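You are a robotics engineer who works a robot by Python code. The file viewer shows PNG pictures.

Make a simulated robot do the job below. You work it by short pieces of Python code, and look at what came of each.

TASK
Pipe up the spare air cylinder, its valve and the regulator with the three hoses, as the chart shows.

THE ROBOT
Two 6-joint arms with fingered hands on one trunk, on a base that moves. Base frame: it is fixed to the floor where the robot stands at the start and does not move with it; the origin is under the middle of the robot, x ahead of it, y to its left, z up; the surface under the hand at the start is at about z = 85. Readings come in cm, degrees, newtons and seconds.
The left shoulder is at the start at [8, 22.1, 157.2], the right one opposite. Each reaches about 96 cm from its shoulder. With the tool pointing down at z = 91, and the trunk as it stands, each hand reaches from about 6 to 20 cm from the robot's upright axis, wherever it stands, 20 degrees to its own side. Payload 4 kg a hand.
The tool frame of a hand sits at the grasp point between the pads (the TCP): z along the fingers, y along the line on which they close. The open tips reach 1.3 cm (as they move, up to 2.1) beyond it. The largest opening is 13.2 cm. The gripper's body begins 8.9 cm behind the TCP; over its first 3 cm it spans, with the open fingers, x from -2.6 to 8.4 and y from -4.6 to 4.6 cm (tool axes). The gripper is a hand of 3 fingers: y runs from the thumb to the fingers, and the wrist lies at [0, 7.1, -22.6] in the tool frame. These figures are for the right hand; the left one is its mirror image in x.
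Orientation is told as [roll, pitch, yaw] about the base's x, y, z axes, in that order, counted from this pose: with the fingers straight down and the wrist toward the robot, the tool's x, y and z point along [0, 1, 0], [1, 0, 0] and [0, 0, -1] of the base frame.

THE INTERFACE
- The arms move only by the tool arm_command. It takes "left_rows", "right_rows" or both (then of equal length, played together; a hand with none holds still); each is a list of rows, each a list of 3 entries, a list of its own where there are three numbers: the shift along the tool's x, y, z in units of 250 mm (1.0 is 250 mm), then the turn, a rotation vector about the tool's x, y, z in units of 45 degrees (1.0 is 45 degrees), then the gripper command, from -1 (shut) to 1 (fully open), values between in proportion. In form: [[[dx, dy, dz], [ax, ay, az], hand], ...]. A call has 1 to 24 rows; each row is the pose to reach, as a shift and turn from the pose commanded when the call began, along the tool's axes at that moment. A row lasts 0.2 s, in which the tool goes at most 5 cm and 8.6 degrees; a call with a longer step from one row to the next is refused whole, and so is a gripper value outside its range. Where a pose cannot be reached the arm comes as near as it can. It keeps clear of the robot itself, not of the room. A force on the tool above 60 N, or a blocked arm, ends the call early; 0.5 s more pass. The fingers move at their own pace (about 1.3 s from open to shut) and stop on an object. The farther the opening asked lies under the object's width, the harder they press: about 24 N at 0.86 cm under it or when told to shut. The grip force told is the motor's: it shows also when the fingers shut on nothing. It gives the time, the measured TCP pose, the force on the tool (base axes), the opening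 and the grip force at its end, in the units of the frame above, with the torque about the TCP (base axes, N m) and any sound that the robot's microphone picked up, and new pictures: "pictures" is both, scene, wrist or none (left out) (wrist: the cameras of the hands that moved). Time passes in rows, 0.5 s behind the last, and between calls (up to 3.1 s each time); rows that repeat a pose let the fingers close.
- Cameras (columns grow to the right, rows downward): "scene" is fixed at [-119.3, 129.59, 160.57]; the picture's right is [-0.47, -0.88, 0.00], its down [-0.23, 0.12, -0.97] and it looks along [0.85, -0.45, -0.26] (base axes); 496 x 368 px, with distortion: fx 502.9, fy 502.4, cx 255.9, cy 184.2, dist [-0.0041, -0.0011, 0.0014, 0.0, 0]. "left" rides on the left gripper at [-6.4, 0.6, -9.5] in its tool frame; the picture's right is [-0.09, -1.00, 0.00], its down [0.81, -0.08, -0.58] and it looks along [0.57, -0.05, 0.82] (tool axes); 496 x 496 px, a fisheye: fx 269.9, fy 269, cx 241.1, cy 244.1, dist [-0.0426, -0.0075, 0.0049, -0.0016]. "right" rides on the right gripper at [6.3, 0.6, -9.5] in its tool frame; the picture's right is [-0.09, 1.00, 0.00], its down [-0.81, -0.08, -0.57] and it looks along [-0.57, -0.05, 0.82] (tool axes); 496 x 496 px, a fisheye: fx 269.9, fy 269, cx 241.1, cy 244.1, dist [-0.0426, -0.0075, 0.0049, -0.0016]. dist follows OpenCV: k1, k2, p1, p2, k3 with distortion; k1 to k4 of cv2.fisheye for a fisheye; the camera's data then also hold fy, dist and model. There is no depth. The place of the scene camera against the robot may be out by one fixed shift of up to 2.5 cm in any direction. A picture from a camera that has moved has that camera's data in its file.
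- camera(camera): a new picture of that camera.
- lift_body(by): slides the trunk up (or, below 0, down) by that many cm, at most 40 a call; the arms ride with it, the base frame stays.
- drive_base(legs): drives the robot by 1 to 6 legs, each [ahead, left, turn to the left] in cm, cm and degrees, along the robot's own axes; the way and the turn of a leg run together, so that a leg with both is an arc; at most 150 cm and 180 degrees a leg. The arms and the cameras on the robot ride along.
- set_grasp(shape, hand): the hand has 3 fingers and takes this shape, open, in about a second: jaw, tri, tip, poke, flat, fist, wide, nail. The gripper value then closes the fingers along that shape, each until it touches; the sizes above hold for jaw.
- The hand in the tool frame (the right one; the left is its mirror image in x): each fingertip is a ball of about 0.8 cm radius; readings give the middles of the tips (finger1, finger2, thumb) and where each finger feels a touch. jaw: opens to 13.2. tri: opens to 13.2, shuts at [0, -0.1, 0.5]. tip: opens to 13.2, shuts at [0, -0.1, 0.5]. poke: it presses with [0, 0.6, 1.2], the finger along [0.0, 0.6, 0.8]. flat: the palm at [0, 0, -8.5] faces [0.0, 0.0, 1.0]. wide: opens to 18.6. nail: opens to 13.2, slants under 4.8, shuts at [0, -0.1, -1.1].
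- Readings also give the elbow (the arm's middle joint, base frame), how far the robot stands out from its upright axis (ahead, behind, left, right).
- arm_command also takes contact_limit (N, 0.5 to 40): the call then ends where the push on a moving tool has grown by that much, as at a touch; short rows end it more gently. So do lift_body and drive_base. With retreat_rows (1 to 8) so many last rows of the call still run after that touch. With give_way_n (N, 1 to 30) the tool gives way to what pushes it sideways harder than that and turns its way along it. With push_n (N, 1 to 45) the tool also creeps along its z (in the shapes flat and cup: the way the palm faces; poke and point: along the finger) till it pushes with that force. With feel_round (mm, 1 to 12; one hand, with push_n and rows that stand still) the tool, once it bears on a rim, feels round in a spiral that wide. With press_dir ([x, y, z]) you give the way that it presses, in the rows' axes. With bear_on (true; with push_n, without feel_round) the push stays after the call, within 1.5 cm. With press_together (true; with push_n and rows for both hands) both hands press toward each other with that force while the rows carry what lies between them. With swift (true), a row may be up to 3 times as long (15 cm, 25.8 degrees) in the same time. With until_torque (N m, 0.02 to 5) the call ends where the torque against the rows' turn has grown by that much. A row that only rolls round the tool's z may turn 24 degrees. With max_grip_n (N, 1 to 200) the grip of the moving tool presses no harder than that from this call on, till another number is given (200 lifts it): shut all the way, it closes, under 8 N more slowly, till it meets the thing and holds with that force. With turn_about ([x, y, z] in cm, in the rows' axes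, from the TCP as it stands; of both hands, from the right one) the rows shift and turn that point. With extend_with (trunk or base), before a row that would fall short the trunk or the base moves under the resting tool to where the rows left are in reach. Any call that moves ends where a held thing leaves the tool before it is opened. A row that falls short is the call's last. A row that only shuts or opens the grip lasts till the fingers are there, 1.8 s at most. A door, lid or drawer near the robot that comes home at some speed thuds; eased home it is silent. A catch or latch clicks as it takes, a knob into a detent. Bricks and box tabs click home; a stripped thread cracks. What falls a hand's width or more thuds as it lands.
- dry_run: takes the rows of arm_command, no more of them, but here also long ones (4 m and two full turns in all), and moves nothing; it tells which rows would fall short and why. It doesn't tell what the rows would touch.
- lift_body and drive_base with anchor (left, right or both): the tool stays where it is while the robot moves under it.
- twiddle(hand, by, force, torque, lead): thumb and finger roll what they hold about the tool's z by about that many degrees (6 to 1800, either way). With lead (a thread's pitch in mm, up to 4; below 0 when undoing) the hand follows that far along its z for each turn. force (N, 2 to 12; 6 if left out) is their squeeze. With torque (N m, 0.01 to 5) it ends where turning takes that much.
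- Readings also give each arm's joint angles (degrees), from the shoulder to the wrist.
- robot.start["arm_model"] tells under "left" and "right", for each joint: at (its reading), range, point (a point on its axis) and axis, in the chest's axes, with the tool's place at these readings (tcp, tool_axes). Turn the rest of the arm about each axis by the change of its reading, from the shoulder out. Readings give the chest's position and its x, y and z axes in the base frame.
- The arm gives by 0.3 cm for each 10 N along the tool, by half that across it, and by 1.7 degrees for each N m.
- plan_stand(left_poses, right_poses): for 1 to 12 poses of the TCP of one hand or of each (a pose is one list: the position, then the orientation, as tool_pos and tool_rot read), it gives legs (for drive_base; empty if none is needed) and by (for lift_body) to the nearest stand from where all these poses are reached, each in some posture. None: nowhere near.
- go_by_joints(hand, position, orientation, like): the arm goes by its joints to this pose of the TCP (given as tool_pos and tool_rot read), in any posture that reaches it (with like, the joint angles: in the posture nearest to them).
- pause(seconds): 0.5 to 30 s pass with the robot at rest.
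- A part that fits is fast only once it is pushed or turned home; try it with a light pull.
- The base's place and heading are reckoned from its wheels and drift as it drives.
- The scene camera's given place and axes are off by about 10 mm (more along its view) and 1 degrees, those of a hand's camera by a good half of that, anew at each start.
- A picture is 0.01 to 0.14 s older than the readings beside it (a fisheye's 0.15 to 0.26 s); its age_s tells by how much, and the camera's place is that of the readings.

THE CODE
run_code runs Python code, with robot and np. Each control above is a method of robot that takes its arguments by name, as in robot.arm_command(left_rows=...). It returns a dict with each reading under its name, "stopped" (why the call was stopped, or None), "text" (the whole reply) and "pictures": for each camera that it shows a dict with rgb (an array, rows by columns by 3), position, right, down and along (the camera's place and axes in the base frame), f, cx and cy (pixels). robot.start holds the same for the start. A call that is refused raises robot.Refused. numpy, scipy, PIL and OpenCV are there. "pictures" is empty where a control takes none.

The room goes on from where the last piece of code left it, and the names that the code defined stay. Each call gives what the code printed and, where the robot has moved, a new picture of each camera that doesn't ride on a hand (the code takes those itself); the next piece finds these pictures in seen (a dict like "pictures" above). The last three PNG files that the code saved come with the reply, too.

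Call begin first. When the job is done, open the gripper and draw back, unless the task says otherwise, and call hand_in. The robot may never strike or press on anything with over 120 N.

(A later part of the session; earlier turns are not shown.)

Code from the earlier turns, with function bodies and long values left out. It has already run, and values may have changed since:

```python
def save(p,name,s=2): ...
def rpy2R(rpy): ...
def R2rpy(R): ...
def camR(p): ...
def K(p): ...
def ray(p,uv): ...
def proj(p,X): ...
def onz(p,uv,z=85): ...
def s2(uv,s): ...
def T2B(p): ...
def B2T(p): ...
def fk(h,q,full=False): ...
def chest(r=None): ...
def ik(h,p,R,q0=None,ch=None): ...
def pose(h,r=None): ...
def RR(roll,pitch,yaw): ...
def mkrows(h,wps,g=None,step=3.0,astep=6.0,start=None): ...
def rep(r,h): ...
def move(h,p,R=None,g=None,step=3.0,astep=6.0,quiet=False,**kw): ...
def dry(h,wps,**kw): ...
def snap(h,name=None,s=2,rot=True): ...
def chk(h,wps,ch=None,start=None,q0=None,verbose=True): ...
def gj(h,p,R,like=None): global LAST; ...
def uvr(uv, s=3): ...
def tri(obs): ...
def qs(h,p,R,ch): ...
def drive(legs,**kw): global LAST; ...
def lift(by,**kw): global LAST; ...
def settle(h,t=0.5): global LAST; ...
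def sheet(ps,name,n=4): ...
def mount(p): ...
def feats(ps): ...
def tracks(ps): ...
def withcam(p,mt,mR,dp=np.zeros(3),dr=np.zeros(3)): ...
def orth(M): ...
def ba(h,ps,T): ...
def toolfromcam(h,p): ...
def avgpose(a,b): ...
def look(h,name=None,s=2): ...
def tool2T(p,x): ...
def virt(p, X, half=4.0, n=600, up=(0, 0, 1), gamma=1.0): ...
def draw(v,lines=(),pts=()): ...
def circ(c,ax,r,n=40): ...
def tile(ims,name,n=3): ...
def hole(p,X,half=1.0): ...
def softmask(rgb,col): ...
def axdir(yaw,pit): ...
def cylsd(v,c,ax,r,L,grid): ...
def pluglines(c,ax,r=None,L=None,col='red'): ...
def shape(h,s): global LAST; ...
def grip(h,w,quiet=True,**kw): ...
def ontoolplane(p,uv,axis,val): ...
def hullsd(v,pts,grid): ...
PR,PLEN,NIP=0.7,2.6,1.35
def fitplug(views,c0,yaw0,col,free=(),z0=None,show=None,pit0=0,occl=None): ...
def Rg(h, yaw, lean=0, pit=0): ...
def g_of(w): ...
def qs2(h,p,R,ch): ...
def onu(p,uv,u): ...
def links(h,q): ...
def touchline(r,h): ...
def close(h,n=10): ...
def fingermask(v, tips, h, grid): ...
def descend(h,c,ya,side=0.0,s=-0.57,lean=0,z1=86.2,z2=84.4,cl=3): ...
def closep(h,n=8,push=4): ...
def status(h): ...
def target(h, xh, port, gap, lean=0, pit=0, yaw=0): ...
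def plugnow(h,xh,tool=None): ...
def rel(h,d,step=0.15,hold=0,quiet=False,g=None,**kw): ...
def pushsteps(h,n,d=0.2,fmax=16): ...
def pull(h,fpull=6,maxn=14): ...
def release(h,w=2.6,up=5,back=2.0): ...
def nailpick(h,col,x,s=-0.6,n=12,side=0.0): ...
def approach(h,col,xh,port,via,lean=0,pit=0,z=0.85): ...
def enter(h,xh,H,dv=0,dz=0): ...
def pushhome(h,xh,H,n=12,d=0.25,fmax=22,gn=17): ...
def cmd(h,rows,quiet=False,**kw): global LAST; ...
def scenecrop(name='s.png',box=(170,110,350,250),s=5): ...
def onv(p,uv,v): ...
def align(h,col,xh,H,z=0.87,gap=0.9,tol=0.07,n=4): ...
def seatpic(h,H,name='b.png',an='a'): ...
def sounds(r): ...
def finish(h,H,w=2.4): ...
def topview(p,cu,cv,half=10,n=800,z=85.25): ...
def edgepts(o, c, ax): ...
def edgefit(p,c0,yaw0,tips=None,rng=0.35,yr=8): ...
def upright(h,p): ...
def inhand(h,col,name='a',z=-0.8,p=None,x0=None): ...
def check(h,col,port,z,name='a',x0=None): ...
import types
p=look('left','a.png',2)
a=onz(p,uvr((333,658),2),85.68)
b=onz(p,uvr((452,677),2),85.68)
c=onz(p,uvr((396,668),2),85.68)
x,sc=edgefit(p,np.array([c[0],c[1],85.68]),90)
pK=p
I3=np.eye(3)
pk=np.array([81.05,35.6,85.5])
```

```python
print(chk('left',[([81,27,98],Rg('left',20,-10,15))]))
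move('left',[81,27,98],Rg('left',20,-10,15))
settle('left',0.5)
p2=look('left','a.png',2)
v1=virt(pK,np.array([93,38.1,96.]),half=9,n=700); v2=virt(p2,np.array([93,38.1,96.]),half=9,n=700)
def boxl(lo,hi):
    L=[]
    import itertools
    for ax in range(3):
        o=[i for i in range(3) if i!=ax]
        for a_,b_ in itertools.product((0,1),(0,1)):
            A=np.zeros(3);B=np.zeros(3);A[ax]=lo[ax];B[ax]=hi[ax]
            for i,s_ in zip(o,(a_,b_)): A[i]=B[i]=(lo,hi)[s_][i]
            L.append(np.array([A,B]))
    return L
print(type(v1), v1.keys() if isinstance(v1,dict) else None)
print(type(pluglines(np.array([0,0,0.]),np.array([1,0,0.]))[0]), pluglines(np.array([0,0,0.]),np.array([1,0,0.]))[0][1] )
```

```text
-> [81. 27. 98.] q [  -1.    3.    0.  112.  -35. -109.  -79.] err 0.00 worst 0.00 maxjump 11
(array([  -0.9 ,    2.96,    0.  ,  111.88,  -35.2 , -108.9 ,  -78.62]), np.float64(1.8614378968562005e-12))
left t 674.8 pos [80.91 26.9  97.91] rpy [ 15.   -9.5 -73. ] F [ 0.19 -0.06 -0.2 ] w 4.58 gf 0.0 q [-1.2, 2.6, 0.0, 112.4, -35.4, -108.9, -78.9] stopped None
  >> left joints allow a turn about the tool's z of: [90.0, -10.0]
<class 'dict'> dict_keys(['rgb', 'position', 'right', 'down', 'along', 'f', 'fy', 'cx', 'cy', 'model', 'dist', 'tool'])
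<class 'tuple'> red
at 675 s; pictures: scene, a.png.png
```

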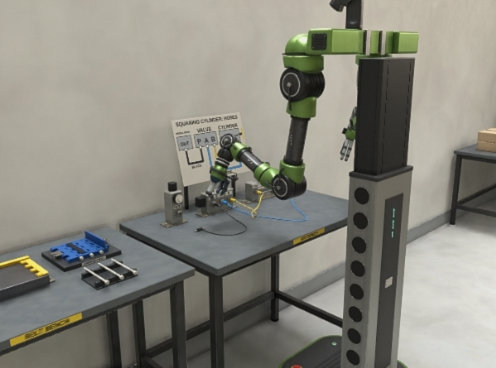

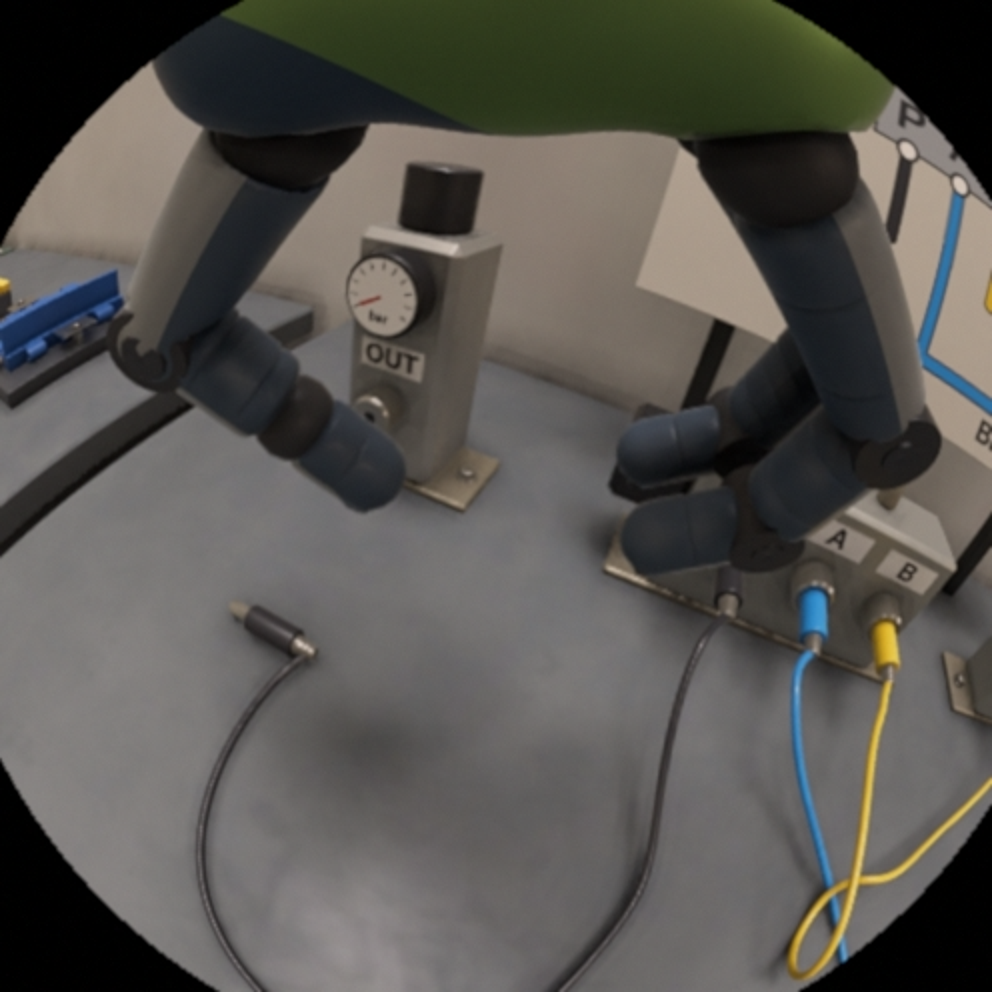

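```python
def T2(a,b): return tri([(pK,uvr(a,2)),(p2,uvr(b,2))])
print('hole',T2((409,389),(369,415)))
print('gauge centre',T2((427,258),(381,298)))
print('top right front',T2((514,197),(449,255)))
print('top left front',T2((381,176),(361,240)))
print('top right back',T2((531,152),(502,243)))
g=onu(p2,uvr((381,298),2),92.2); print(g, onu(p2,uvr((386,254),2),92.2), onu(p2,uvr((376,339),2),92.2))
for uv in [(440,163),(440,233),(403,195),(479,200)]: print(uv,onu(p2,uvr(uv,2),95.5))
```

```text
hole (array([92.38, 38.14, 90.12]), [0.8, 0.7])
gauge centre (array([92.81, 38.19, 96.8 ]), [0.0, 0.0])
top right front (array([94.21, 35.57, 99.42]), [0.9, 0.8])
top left front (array([94.42, 40.77, 99.2 ]), [1.8, 1.4])
top right back (array([100.45,  35.36,  99.35]), [2.6, 2.3])
[92.2  37.81 97.06] [92.2  37.8  99.29] [92.2  37.87 94.86]
(440, 163) [ 95.5   37.57 103.66]
(440, 233) [ 95.5   36.91 100.01]
(403, 195) [ 95.5   39.35 101.65]
(479, 200) [ 95.5   35.18 102.13]
at 675 s; pictures: none, as the robot has not moved
```

```python
for cz in (150,153,155,157):
    ch=(np.array([30.43,0.76,cz]),I3)
    q0=np.array([12,12,0,90,-28,-100,-60.])
    out=[]
    for (P_,R_) in [(pk+[0,0,-1],Rg('left',91)),(pk+[0,0,4],Rg('left',91)),(np.array([86,38.1,89.5]),Rg('left',0,35)),(np.array([90.6,38.1,89.5]),Rg('left',0,35)),(np.array([90.6,38.1,89.5]),Rg('left',0,-35))]:
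        q,e=ik('left',P_,R_,q0,ch)
        out.append('%4.1f %s'%(e,np.round(q[[0,1,3,4,5,6]]).astype(int).tolist()))
    print(cz,' | '.join(out))
print(status('right'))
```

```text
150  0.9 [15, 26, 50, -10, -115, -15] |  5.0 [15, 31, 45, -10, -115, -16] |  0.0 [-4, 19, 57, -74, -90, -75] |  0.0 [-4, 30, 39, -75, -88, -69] |  0.0 [23, 34, 47, -5, -79, -112]
153  0.0 [15, 27, 44, -9, -110, -14] |  2.6 [15, 27, 49, -10, -115, -15] |  0.0 [-4, 22, 47, -74, -88, -69] |  0.0 [-4, 40, 15, -76, -84, -55] |  0.0 [23, 37, 37, -5, -72, -112]
155  0.0 [15, 30, 35, -9, -105, -13] |  0.9 [15, 26, 50, -10, -115, -15] |  0.0 [-4, 25, 38, -75, -87, -63] |  1.1 [-3, 40, 12, -76, -82, -52] |  0.0 [23, 41, 25, -5, -64, -111]
157  0.0 [15, 38, 17, -9, -94, -11] |  0.0 [15, 26, 48, -9, -113, -14] |  0.0 [-4, 30, 24, -75, -84, -55] |  2.2 [-3, 39, 12, -76, -81, -51] |  0.6 [23, 46, 12, -6, -56, -110]
pos [ 71.23 -50.08 105.99] F [-0.27  0.17 -0.48] w 13.19 gf 0.0 [] [[1.24, 7.4, 0.56], [-1.22, 7.48, 0.42], [0.01, -7.58, 0.41]]
None
at 675 s; pictures: none, as the robot has not moved
```

```python
move('left',[80,31,96],Rg('left',10,0,0),quiet=True)
lift(9)
print(chest()[0], pose('left')[0])
print(chk('left',[([80,35,95],Rg('left',45)),([81,35.6,90.5],Rg('left',80)),([81.05,35.6,88.8],Rg('left',91.5))]))
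```

```text
chest [ 30.41   0.67 155.87]
left t 678.5 pos [ 79.92  31.08 104.87] rpy [  0.3   0.1 -79.7] F [-0.3  -0.95 -1.  ] w 4.58 gf 0.1 q [1.6, 8.7, 0.0, 101.4, -42.8, -110.4, -96.6] stopped None
right t 678.5 pos [ 71.18 -50.06 114.93] rpy [-17.9   0.2 130.1] F [ 0.27  0.54 -0.2 ] w 13.19 gf 0.1 q [50.5, 4.2, 0.0, 123.1, 14.1, -85.9, -169.6] stopped None
[ 30.41   0.67 155.87] [ 79.92  31.08 104.87]
 -> [80. 35. 95.] q [   9.   15.    0.   76.  -34. -113.  -62.] err 0.00 worst 0.00 maxjump 9
 -> [81.  35.6 90.5] q [  13.   24.    0.   54.  -16. -115.  -26.] err 0.41 worst 0.67 maxjump 9
 -> [81.05 35.6  88.8 ] q [  15.   26.    0.   49.   -9. -114.  -14.] err 0.00 worst 0.67 maxjump 9
(array([  14.7 ,   25.95,    0.  ,   48.9 ,   -9.17, -113.88,  -14.05]), np.float64(0.6683048634161849))
at 678 s; pictures: scene
```

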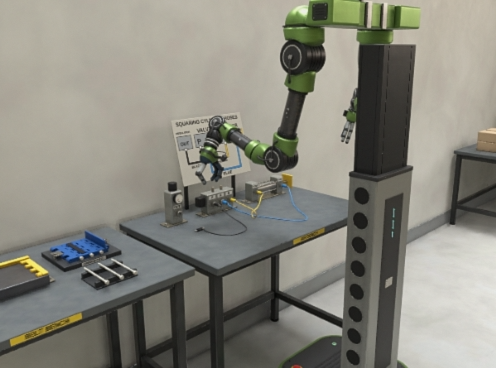

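```python
move('left',[80,35,94],Rg('left',45),quiet=True)
move('left',[80.5,35.4,89.8],Rg('left',78),quiet=True,contact_limit=6)
move('left',[81.0,35.4,88.6],Rg('left',91),contact_limit=6)
settle('left',0.5)
p=look('left','a.png',2)
x,sc=edgefit(p,np.array([81.04,36.26,85.68]),91.4,rng=0.5); print(x,sc)
v=virt(p,x[:3],half=3.5,n=700)
tile([draw(v,pluglines(x[:3],axdir(x[3],0)))],'b.png',1)
scenecrop()
```

```text
left t 683.6 pos [80.94 35.32 88.63] rpy [0.  0.  1.2] F [-0.2   0.38 -0.2 ] w 4.58 gf 0.1 q [14.1, 24.6, 0.0, 51.2, -9.2, -114.7, -13.8] stopped None
  >> left joints allow a turn about the tool's z of: [160.0, -190.0]
[81.17 36.03 85.68 91.5   0.  ] -34.47821024158059
at 684 s; pictures: scene, a.png.png, b.png, s.png
```

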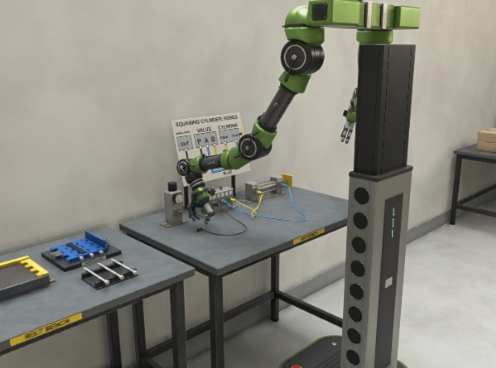

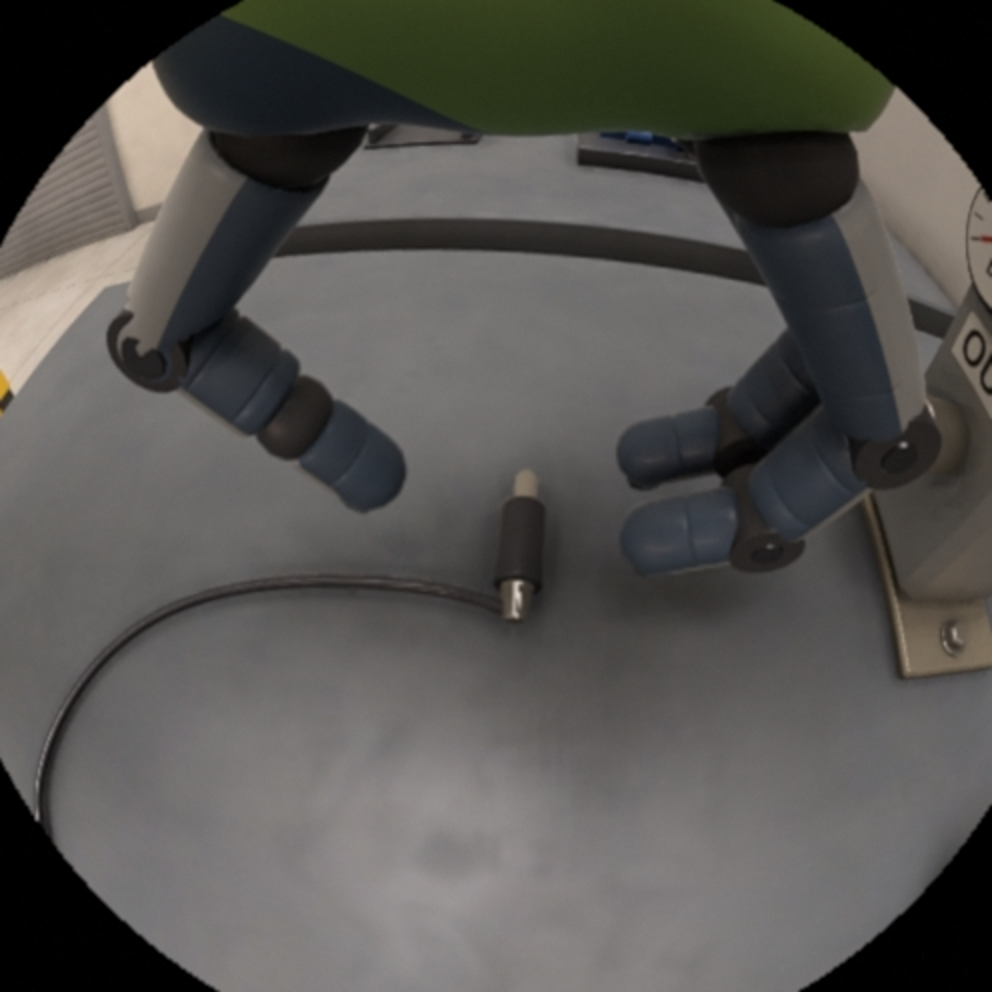

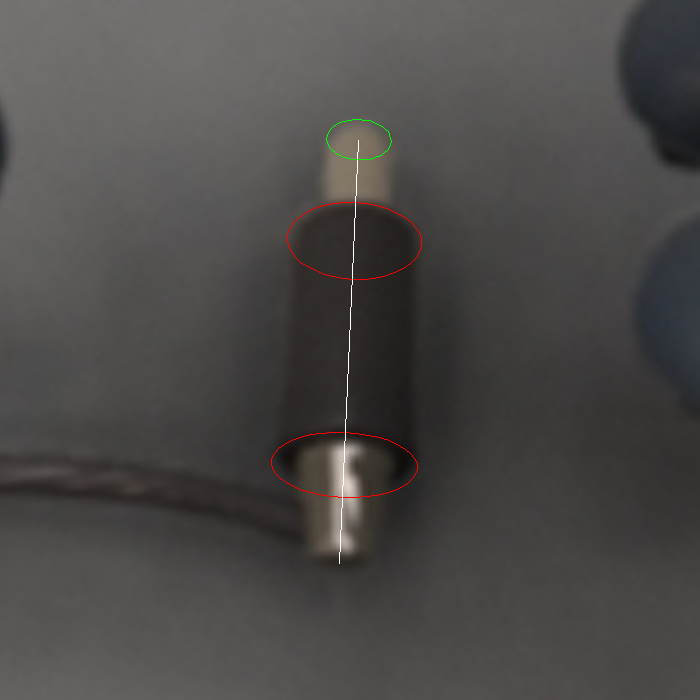

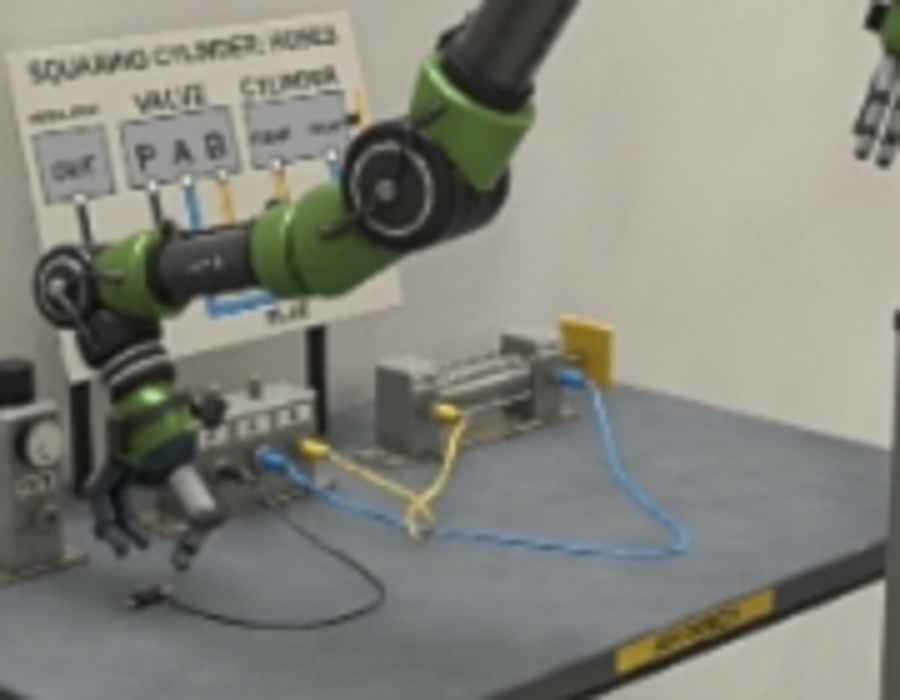

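```python
grip('left',2.5)
descend('left',x[:3],x[3],s=-0.62,side=0,z1=86.2,cl=3.5)
status('left')
p=look('left','a.png',2)
```

```text
>> stopped in row 12 (left hand): the force on the tool changed by as much as was asked; the commanded pose now lies on the row's line, as far along as the tool got
down at [81.16 35.35 84.92] aim [81.18 35.41 85.68] [] [0.04, 0.18, 0.47] [[-1.15, 2.01, -1.06], [1.14, 2.0, -1.0], [-0.01, -2.21, -1.18]]
pos [81.16 35.35 84.92] F [0.09 0.16 0.47] w 2.42 gf 0.1 [] [[-1.15, 2.01, -1.06], [1.14, 2.0, -1.0], [-0.01, -2.21, -1.18]]
at 690 s; pictures: scene, a.png.png
```

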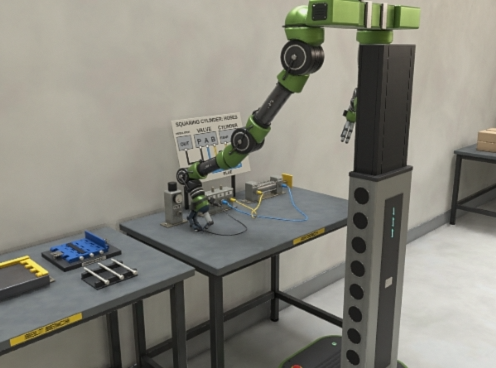

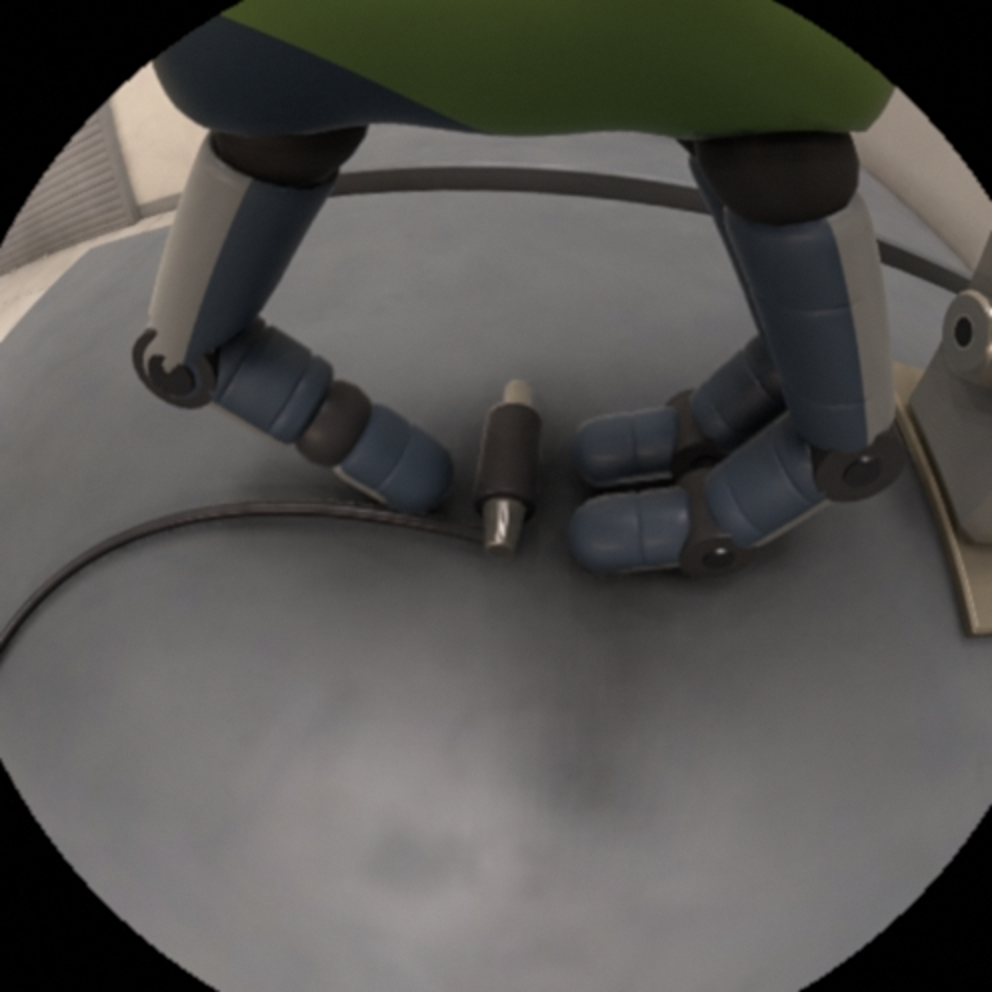

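```python
closep('left',8,push=4)
rel('left',[0,0,1],step=0.5)
grip('left',None,max_grip_n=10)
status('left')
p,q,xh,imgs=inhand('left','K',z=0.92)
print(xh)
```

```text
pos [81.17 35.34 84.86] w 0.73 gf 7.4 ['left_touch: [[-1.11, 0.5, -0.94], [1.09, 0.59, -1.01], [0.13, -0.64, -1.03]]'] [[-1.19, 1.07, -1.1], [1.16, 1.07, -1.02], [-0.04, -1.27, -1.19]]
left t 694.0 pos [81.17 35.44 85.67] rpy [-0.2  0.   1.3] F [ 0.39 -0.75 -0.2 ] w 0.68 gf 7.9 q [14.3, 28.8, 0.0, 39.0, -8.6, -106.8, -12.7] stopped None
  >> left_touch: [[-1.08, 0.56, -0.92], [1.06, 0.54, -0.92], [0.1, -0.7, -1.05]]
  >> left joints allow a turn about the tool's z of: [160.0, -190.0]
pos [81.15 35.42 85.68] F [-0.07  0.15  0.47] w 0.67 gf 9.7 ['left_touch: [[-1.13, 0.61, -0.87], [1.11, 0.55, -0.91], [0.16, -0.7, -0.96]]'] [[-1.19, 1.07, -1.1], [1.16, 1.07, -1.02], [-0.04, -1.27, -1.19]]
[ 0.61 -0.04  0.92  9.87  0.  ]
at 694 s; pictures: scene, a.png
```

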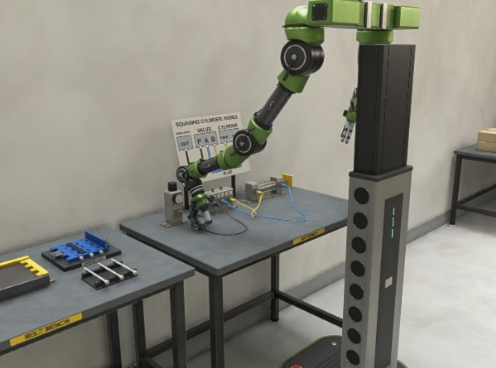

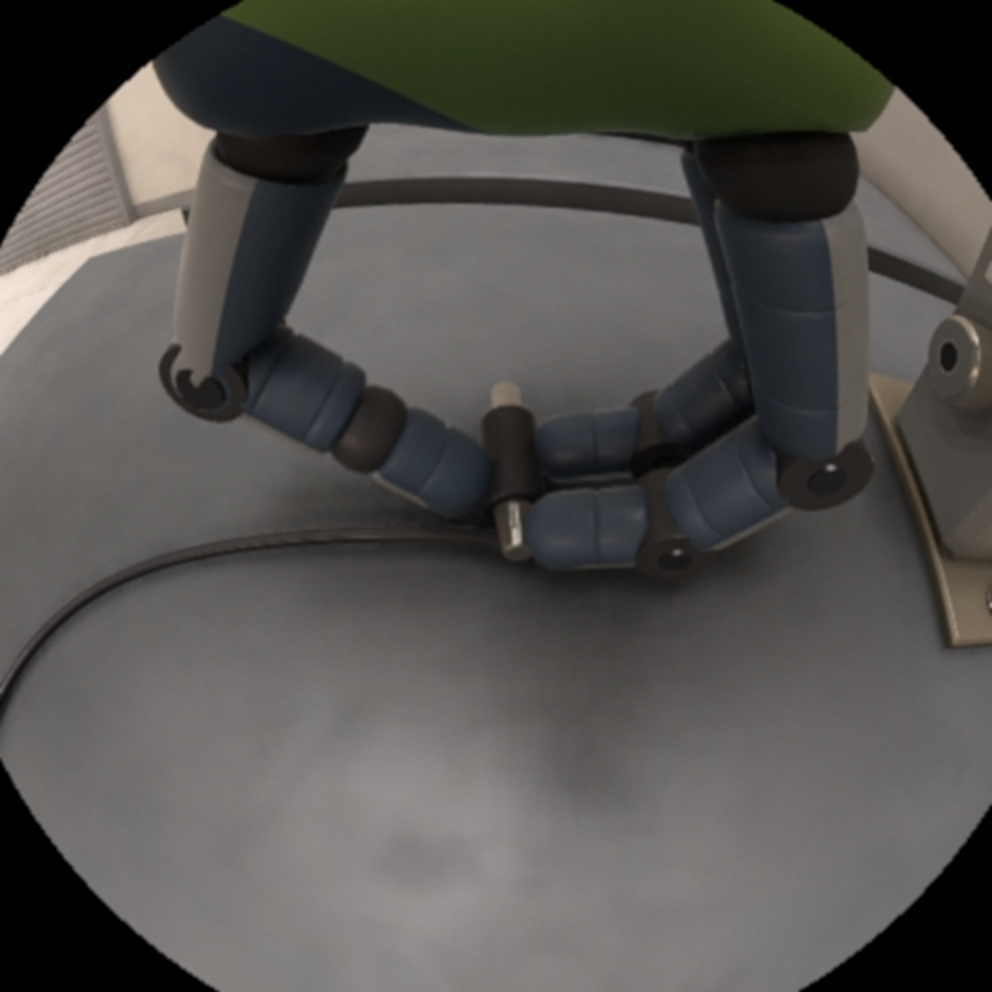

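```python
print(chk('left',[([81.2,35.6,87.5],Rg('left',85)),([81.5,37,89],Rg('left',45)),([82,38,94],Rg('left',0,-10))]))
move('left',[81.2,35.6,87.5],Rg('left',85),step=1.0,quiet=True)
move('left',[81.5,37,89],Rg('left',45),step=1.5,astep=6,quiet=True)
move('left',[82,38,94],Rg('left',0,-10),step=1.5,astep=6,quiet=True)
lift(-4)
status('left')
p,q,xh,imgs=inhand('left','K',z=0.92)
print(xh)
tile(imgs,'b.png',len(imgs)) if isinstance(imgs,list) else None
```

```text
-> [81.2 35.6 87.5] q [  14.   28.    0.   44.  -13. -109.  -19.] err 0.00 worst 0.00 maxjump 6
 -> [81.5 37.  89. ] q [  11.   21.    0.   57.  -33. -101.  -56.] err 0.00 worst 0.00 maxjump 7
 -> [82. 38. 94.] q [  16.   12.    0.   80.  -29.  -84. -104.] err 0.00 worst 0.00 maxjump 10
(array([  15.57,   12.03,    0.  ,   79.64,  -28.87,  -83.77, -104.46]), np.float64(6.344205191724584e-12))
chest [ 30.42   0.65 151.94]
left t 700.6 pos [82.09 38.03 90.14] rpy [  0.2 -10.  -89.7] F [ 0.35  0.1  -0.4 ] w 0.67 gf 10.2 q [15.7, 11.3, 0.0, 81.3, -28.8, -84.4, -104.5] stopped None
  >> left_touch: [[-1.09, 0.42, -0.85], [1.07, 0.61, -0.89], [0.09, -0.62, -1.03]]
right t 700.6 pos [ 71.28 -50.08 111.02] rpy [-17.9   0.2 130.1] F [0.44 0.39 0.2 ] w 13.19 gf 0.1 q [50.4, 4.2, 0.0, 123.2, 14.1, -86.0, -169.6] stopped None
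  >> left_touch: [[-1.09, 0.42, -0.85], [1.07, 0.61, -0.89], [0.09, -0.62, -1.03]]
pos [82.09 38.03 90.14] F [ 0.35  0.1  -0.4 ] w 0.67 gf 10.2 ['left_touch: [[-1.09, 0.42, -0.85], [1.07, 0.61, -0.89], [0.09, -0.62, -1.03]]'] [[-1.19, 1.07, -1.1], [1.16, 1.07, -1.02], [-0.04, -1.27, -1.19]]
[ 0.57 -0.04  0.92 11.34  0.  ]
at 701 s; pictures: scene, a.png, b.png
```

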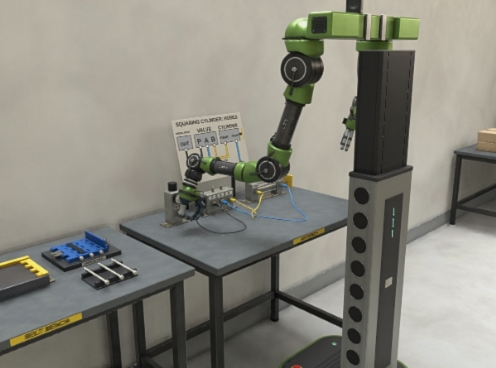

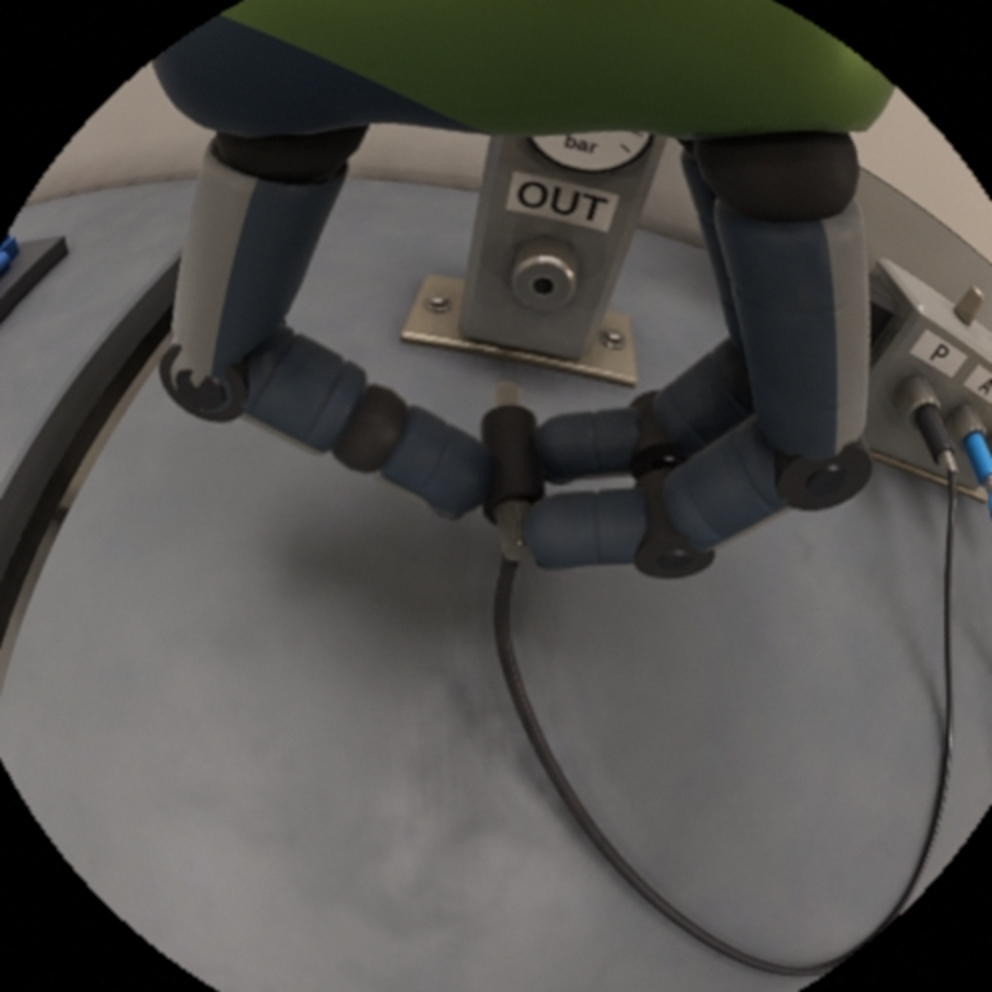

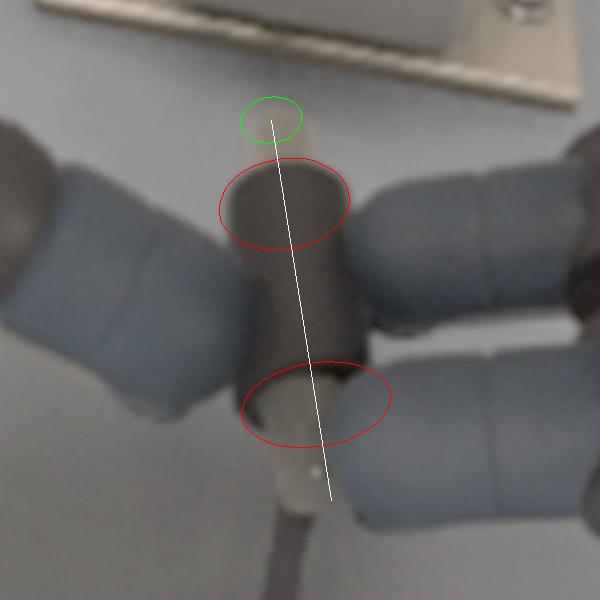

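```python
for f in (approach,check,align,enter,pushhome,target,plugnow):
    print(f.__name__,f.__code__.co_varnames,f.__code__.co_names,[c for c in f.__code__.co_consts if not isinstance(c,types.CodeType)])
print(plugnow('left',xh))
for yy in (-0.09,0.01):
    print(yy,plugnow('left',np.array([0.57,yy,0.92,5.5,0])))
print(pose('left'))
print(target('left',np.array([0.57,-0.04,0.92,5.5,0]),np.array([91.8,38.1,90.46]),0.9,lean=-25))
```

```text
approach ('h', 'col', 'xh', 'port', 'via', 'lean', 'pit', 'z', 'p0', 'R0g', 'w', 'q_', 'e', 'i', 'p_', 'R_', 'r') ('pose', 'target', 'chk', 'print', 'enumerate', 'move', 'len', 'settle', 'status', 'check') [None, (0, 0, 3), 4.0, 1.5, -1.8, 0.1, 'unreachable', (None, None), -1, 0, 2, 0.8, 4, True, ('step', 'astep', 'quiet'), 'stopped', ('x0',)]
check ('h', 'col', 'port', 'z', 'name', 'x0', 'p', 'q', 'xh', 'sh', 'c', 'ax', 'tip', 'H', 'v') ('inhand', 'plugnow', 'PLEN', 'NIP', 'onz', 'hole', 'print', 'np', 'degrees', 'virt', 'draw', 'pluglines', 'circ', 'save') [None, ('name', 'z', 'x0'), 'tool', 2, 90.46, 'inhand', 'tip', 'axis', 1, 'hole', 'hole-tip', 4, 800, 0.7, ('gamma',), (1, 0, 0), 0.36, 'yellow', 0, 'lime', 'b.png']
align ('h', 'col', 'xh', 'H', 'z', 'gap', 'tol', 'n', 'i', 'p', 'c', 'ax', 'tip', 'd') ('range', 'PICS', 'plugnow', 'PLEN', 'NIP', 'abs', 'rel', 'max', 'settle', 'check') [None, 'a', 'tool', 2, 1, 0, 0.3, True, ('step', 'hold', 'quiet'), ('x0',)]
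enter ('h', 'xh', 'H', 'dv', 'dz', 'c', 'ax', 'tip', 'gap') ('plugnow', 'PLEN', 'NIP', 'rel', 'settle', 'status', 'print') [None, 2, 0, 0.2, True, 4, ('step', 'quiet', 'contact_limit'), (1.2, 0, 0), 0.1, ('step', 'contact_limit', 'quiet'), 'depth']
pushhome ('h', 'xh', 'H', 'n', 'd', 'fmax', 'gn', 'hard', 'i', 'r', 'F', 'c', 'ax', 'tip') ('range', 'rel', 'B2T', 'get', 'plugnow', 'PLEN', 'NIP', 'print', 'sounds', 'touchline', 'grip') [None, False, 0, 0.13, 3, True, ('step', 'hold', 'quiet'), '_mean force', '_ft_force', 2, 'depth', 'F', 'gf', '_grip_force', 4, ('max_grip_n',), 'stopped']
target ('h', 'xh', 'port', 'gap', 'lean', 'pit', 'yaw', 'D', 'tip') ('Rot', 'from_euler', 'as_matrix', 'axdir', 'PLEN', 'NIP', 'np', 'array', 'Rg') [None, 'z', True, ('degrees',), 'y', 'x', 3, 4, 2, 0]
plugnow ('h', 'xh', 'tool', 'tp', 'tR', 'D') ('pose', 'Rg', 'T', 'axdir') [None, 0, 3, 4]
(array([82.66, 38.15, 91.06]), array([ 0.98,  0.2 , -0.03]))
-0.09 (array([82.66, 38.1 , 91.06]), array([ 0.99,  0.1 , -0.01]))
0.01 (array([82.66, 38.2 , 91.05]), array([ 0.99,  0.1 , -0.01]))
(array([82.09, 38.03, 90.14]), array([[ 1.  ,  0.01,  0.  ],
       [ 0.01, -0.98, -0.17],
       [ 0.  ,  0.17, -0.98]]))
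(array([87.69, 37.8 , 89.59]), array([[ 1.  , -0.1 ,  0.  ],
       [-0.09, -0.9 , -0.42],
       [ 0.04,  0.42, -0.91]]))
at 701 s; pictures: none, as the robot has not moved
```

```python
Hh=onz(p,hole(p,np.array([91.85,38.0,90.46])),90.46); print(Hh, onu(p,hole(p,np.array([91.85,38.0,90.46])),91.85))
xh=np.array([0.57,0.02,0.92,5.5,0])
c,ax=plugnow('left',xh,tool=p['tool'])
v=virt(p,c,half=3,n=700,gamma=0.7)
tile([draw(v,pluglines(c,ax))],'b.png',1)
for ln in (-20,-25,-30):
    P_,R_=target('left',xh,Hh,0.9,lean=ln); P2,_=target('left',xh,Hh,-2.5,lean=ln)
    chk('left',[(P_,R_),(P2,R_)])
```

```text
[91.43 37.92 90.46] [91.85 37.89 90.21]
 -> [87.31 37.64 89.58] q [  18.   22.    0.   66.  -18.  -78. -111.] err 0.00 worst 0.00 maxjump 8
 -> [90.71 37.64 89.58] q [  17.   28.    0.   56.  -18.  -75. -109.] err 0.00 worst 0.00 maxjump 10
 -> [87.31 37.56 89.61] q [  20.   23.    0.   64.  -13.  -78. -113.] err 0.00 worst 0.00 maxjump 10
 -> [90.71 37.56 89.61] q [  19.   29.    0.   53.  -13.  -75. -111.] err 0.00 worst 0.00 maxjump 10
 -> [87.31 37.49 89.65] q [  22.   24.    0.   61.   -8.  -78. -116.] err 0.00 worst 0.00 maxjump 8
 -> [90.71 37.49 89.65] q [  21.   31.    0.   50.   -8.  -74. -114.] err 0.00 worst 0.00 maxjump 11
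at 701 s; pictures: b.png
```

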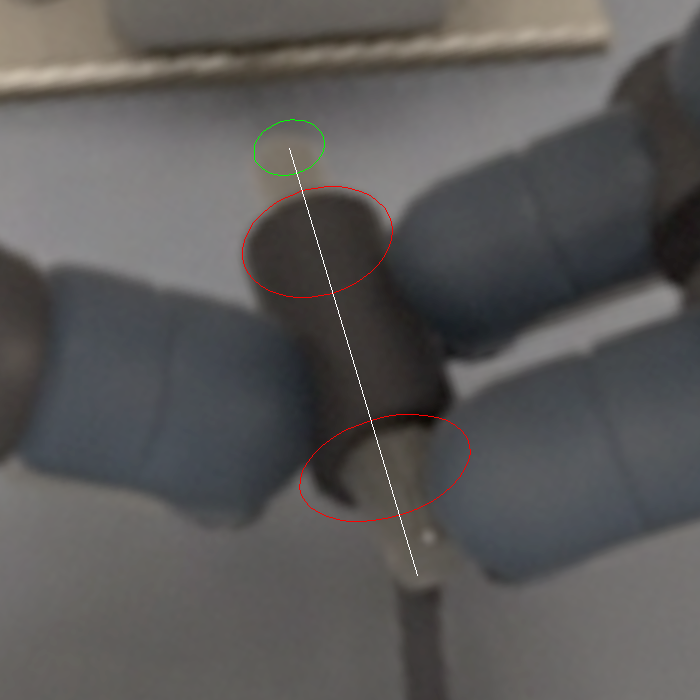

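```python
xh=np.array([0.55,0.03,0.90,5.5,0])
H=np.array([91.6,37.92,90.42])
P_,R_=target('left',xh,H,1.0,lean=-25)
move('left',P_-[1.5,0,0],R_,step=1.5,astep=5,quiet=True)
move('left',P_,R_,step=0.6,quiet=True,contact_limit=4)
settle('left',0.5)
def chk2(xh,H):
    p=look('left','a.png',2)
    c,ax=plugnow('left',xh,tool=p['tool']); tip=c+ax*(PLEN/2+NIP)
    uv=hole(p,H)
    print('tip',tip,'ax',ax,'hole z',onz(p,uv,90.46),'hole u',onu(p,uv,91.8))
    v=virt(p,(tip+H)/2,half=4,n=800,gamma=0.7)
    tile([draw(v,pluglines(c,ax)+[(circ(H,np.array([1,0,0.]),0.36),'yellow')])],'b.png',1)
    return p,tip
p,tip=chk2(xh,H)
status('left')
```

```text
tip [90.68 37.86 90.36] ax [ 1. -0. -0.] hole z [92.02 37.82 90.46] hole u [91.8  37.9  90.62]
pos [87.4  37.51 89.68] F [ 0.29 -0.04 -0.19] w 0.67 gf 10.2 ['left_touch: [[-1.15, 0.49, -0.86], [1.14, 0.67, -0.84], [0.04, -0.61, -1.02]]'] [[-1.19, 1.07, -1.1], [1.16, 1.07, -1.02], [0.02, -1.22, -1.19]]
at 704 s; pictures: scene, a.png.png, b.png
```

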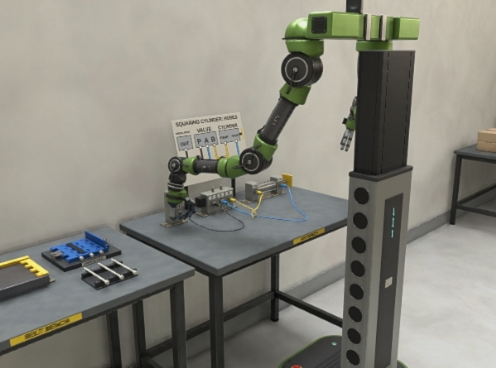

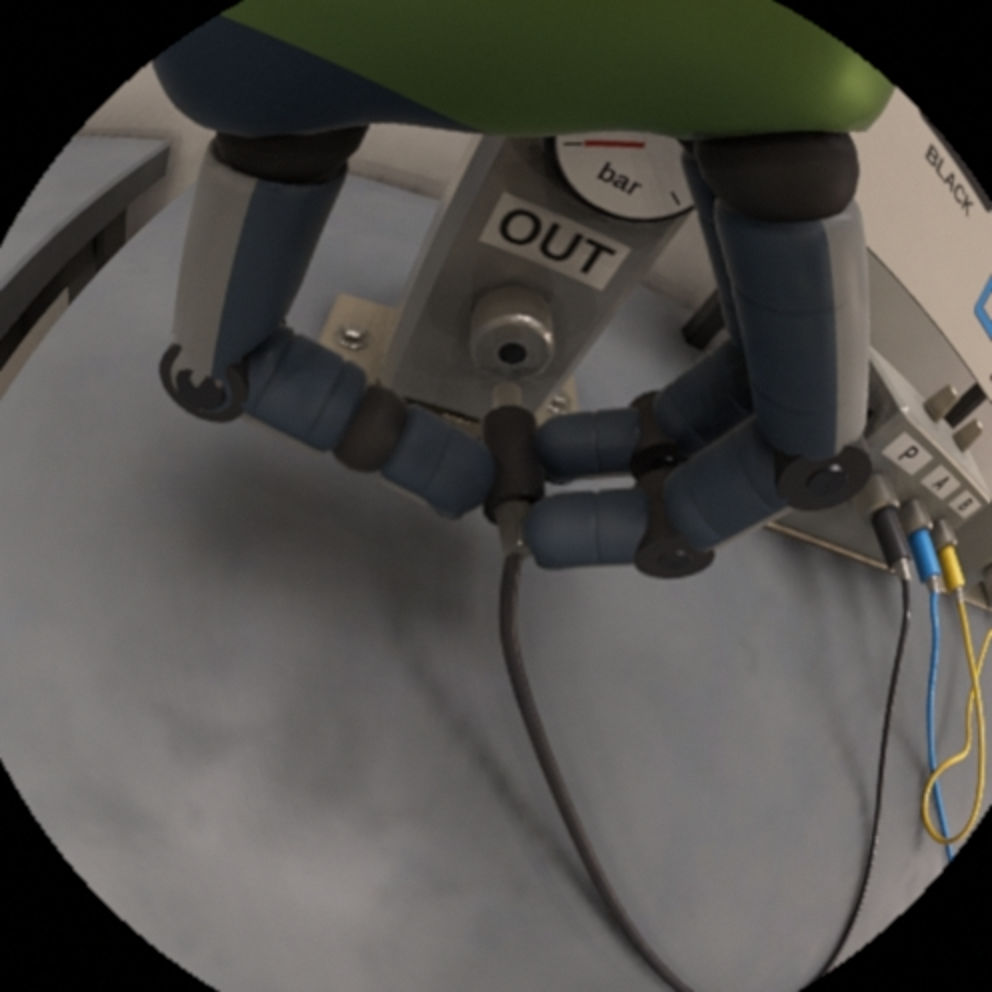

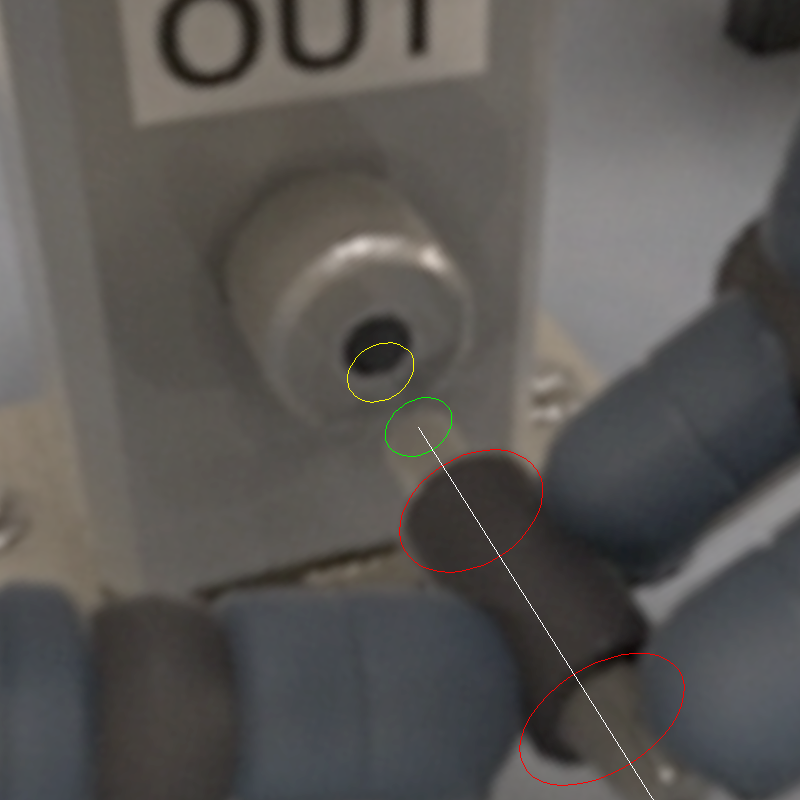

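```python
H=np.array([91.87,37.86,90.55])
rel('left',[0.4,H[1]-tip[1]-0.02,H[2]-tip[2]],step=0.2,hold=2,quiet=True)
settle('left',0.5)
p,tip=chk2(xh,H)
```

```text
tip [91.11 37.78 90.46] ax [ 1. -0. -0.] hole z [91.93 37.84 90.46] hole u [91.8  37.89 90.56]
at 705 s; pictures: scene, a.png.png, b.png
```

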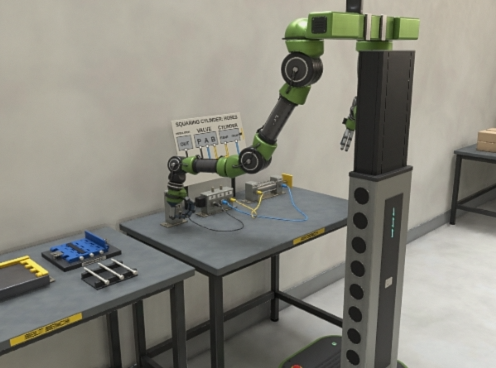

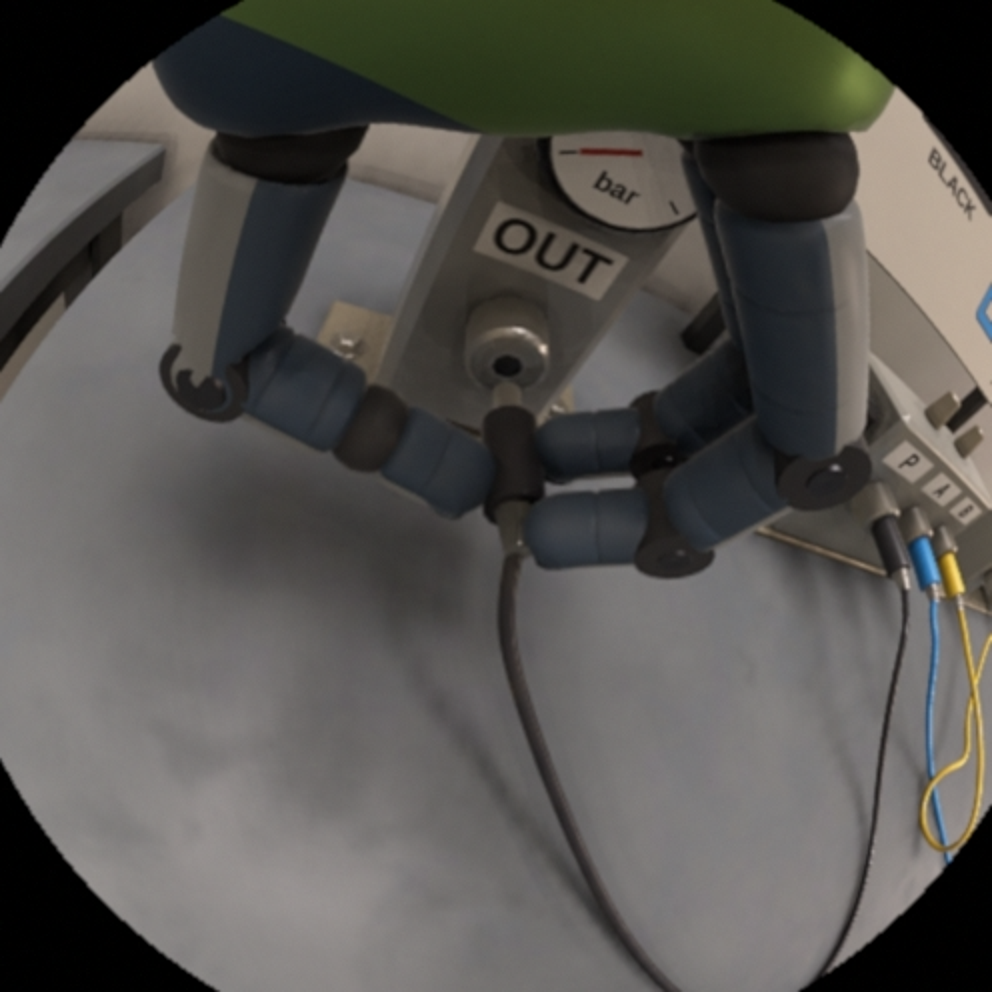

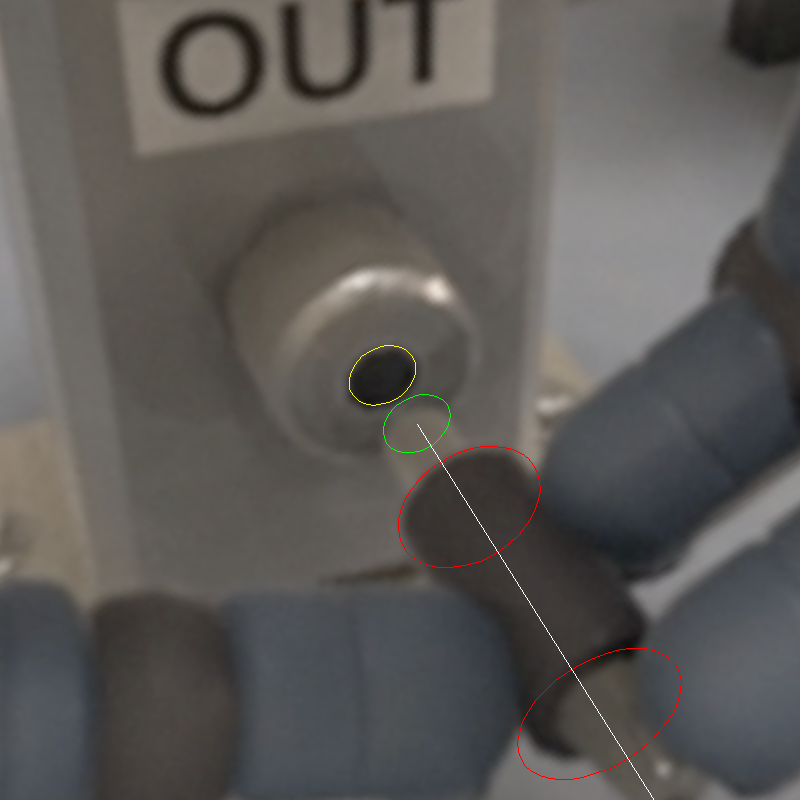

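```python
H=np.array([91.87,37.86,90.52])
d=enter('left',xh,H,0.0,0.04)
print(d)
p,tip=chk2(xh,H) if False else (look('left','a.png',2),None)
```

```text
>> stopped in row 8 (left hand): the force on the tool changed by as much as was asked; the commanded pose now lies on the row's line, as far along as the tool got
pos [88.94 37.4  89.74] F [-2.71 -0.16  0.15] w 0.42 gf 10.0 ['left_touch: [[-0.66, 0.17, -0.57], [0.73, 0.53, -0.43], [0.52, -0.79, -0.39]]'] [[-1.24, 0.66, -1.28], [1.17, 1.14, -0.98], [-0.06, -0.98, -1.23]]
depth [ 0.27 -0.1   0.05]
0.2668910587141937
at 709 s; pictures: scene, a.png.png
```

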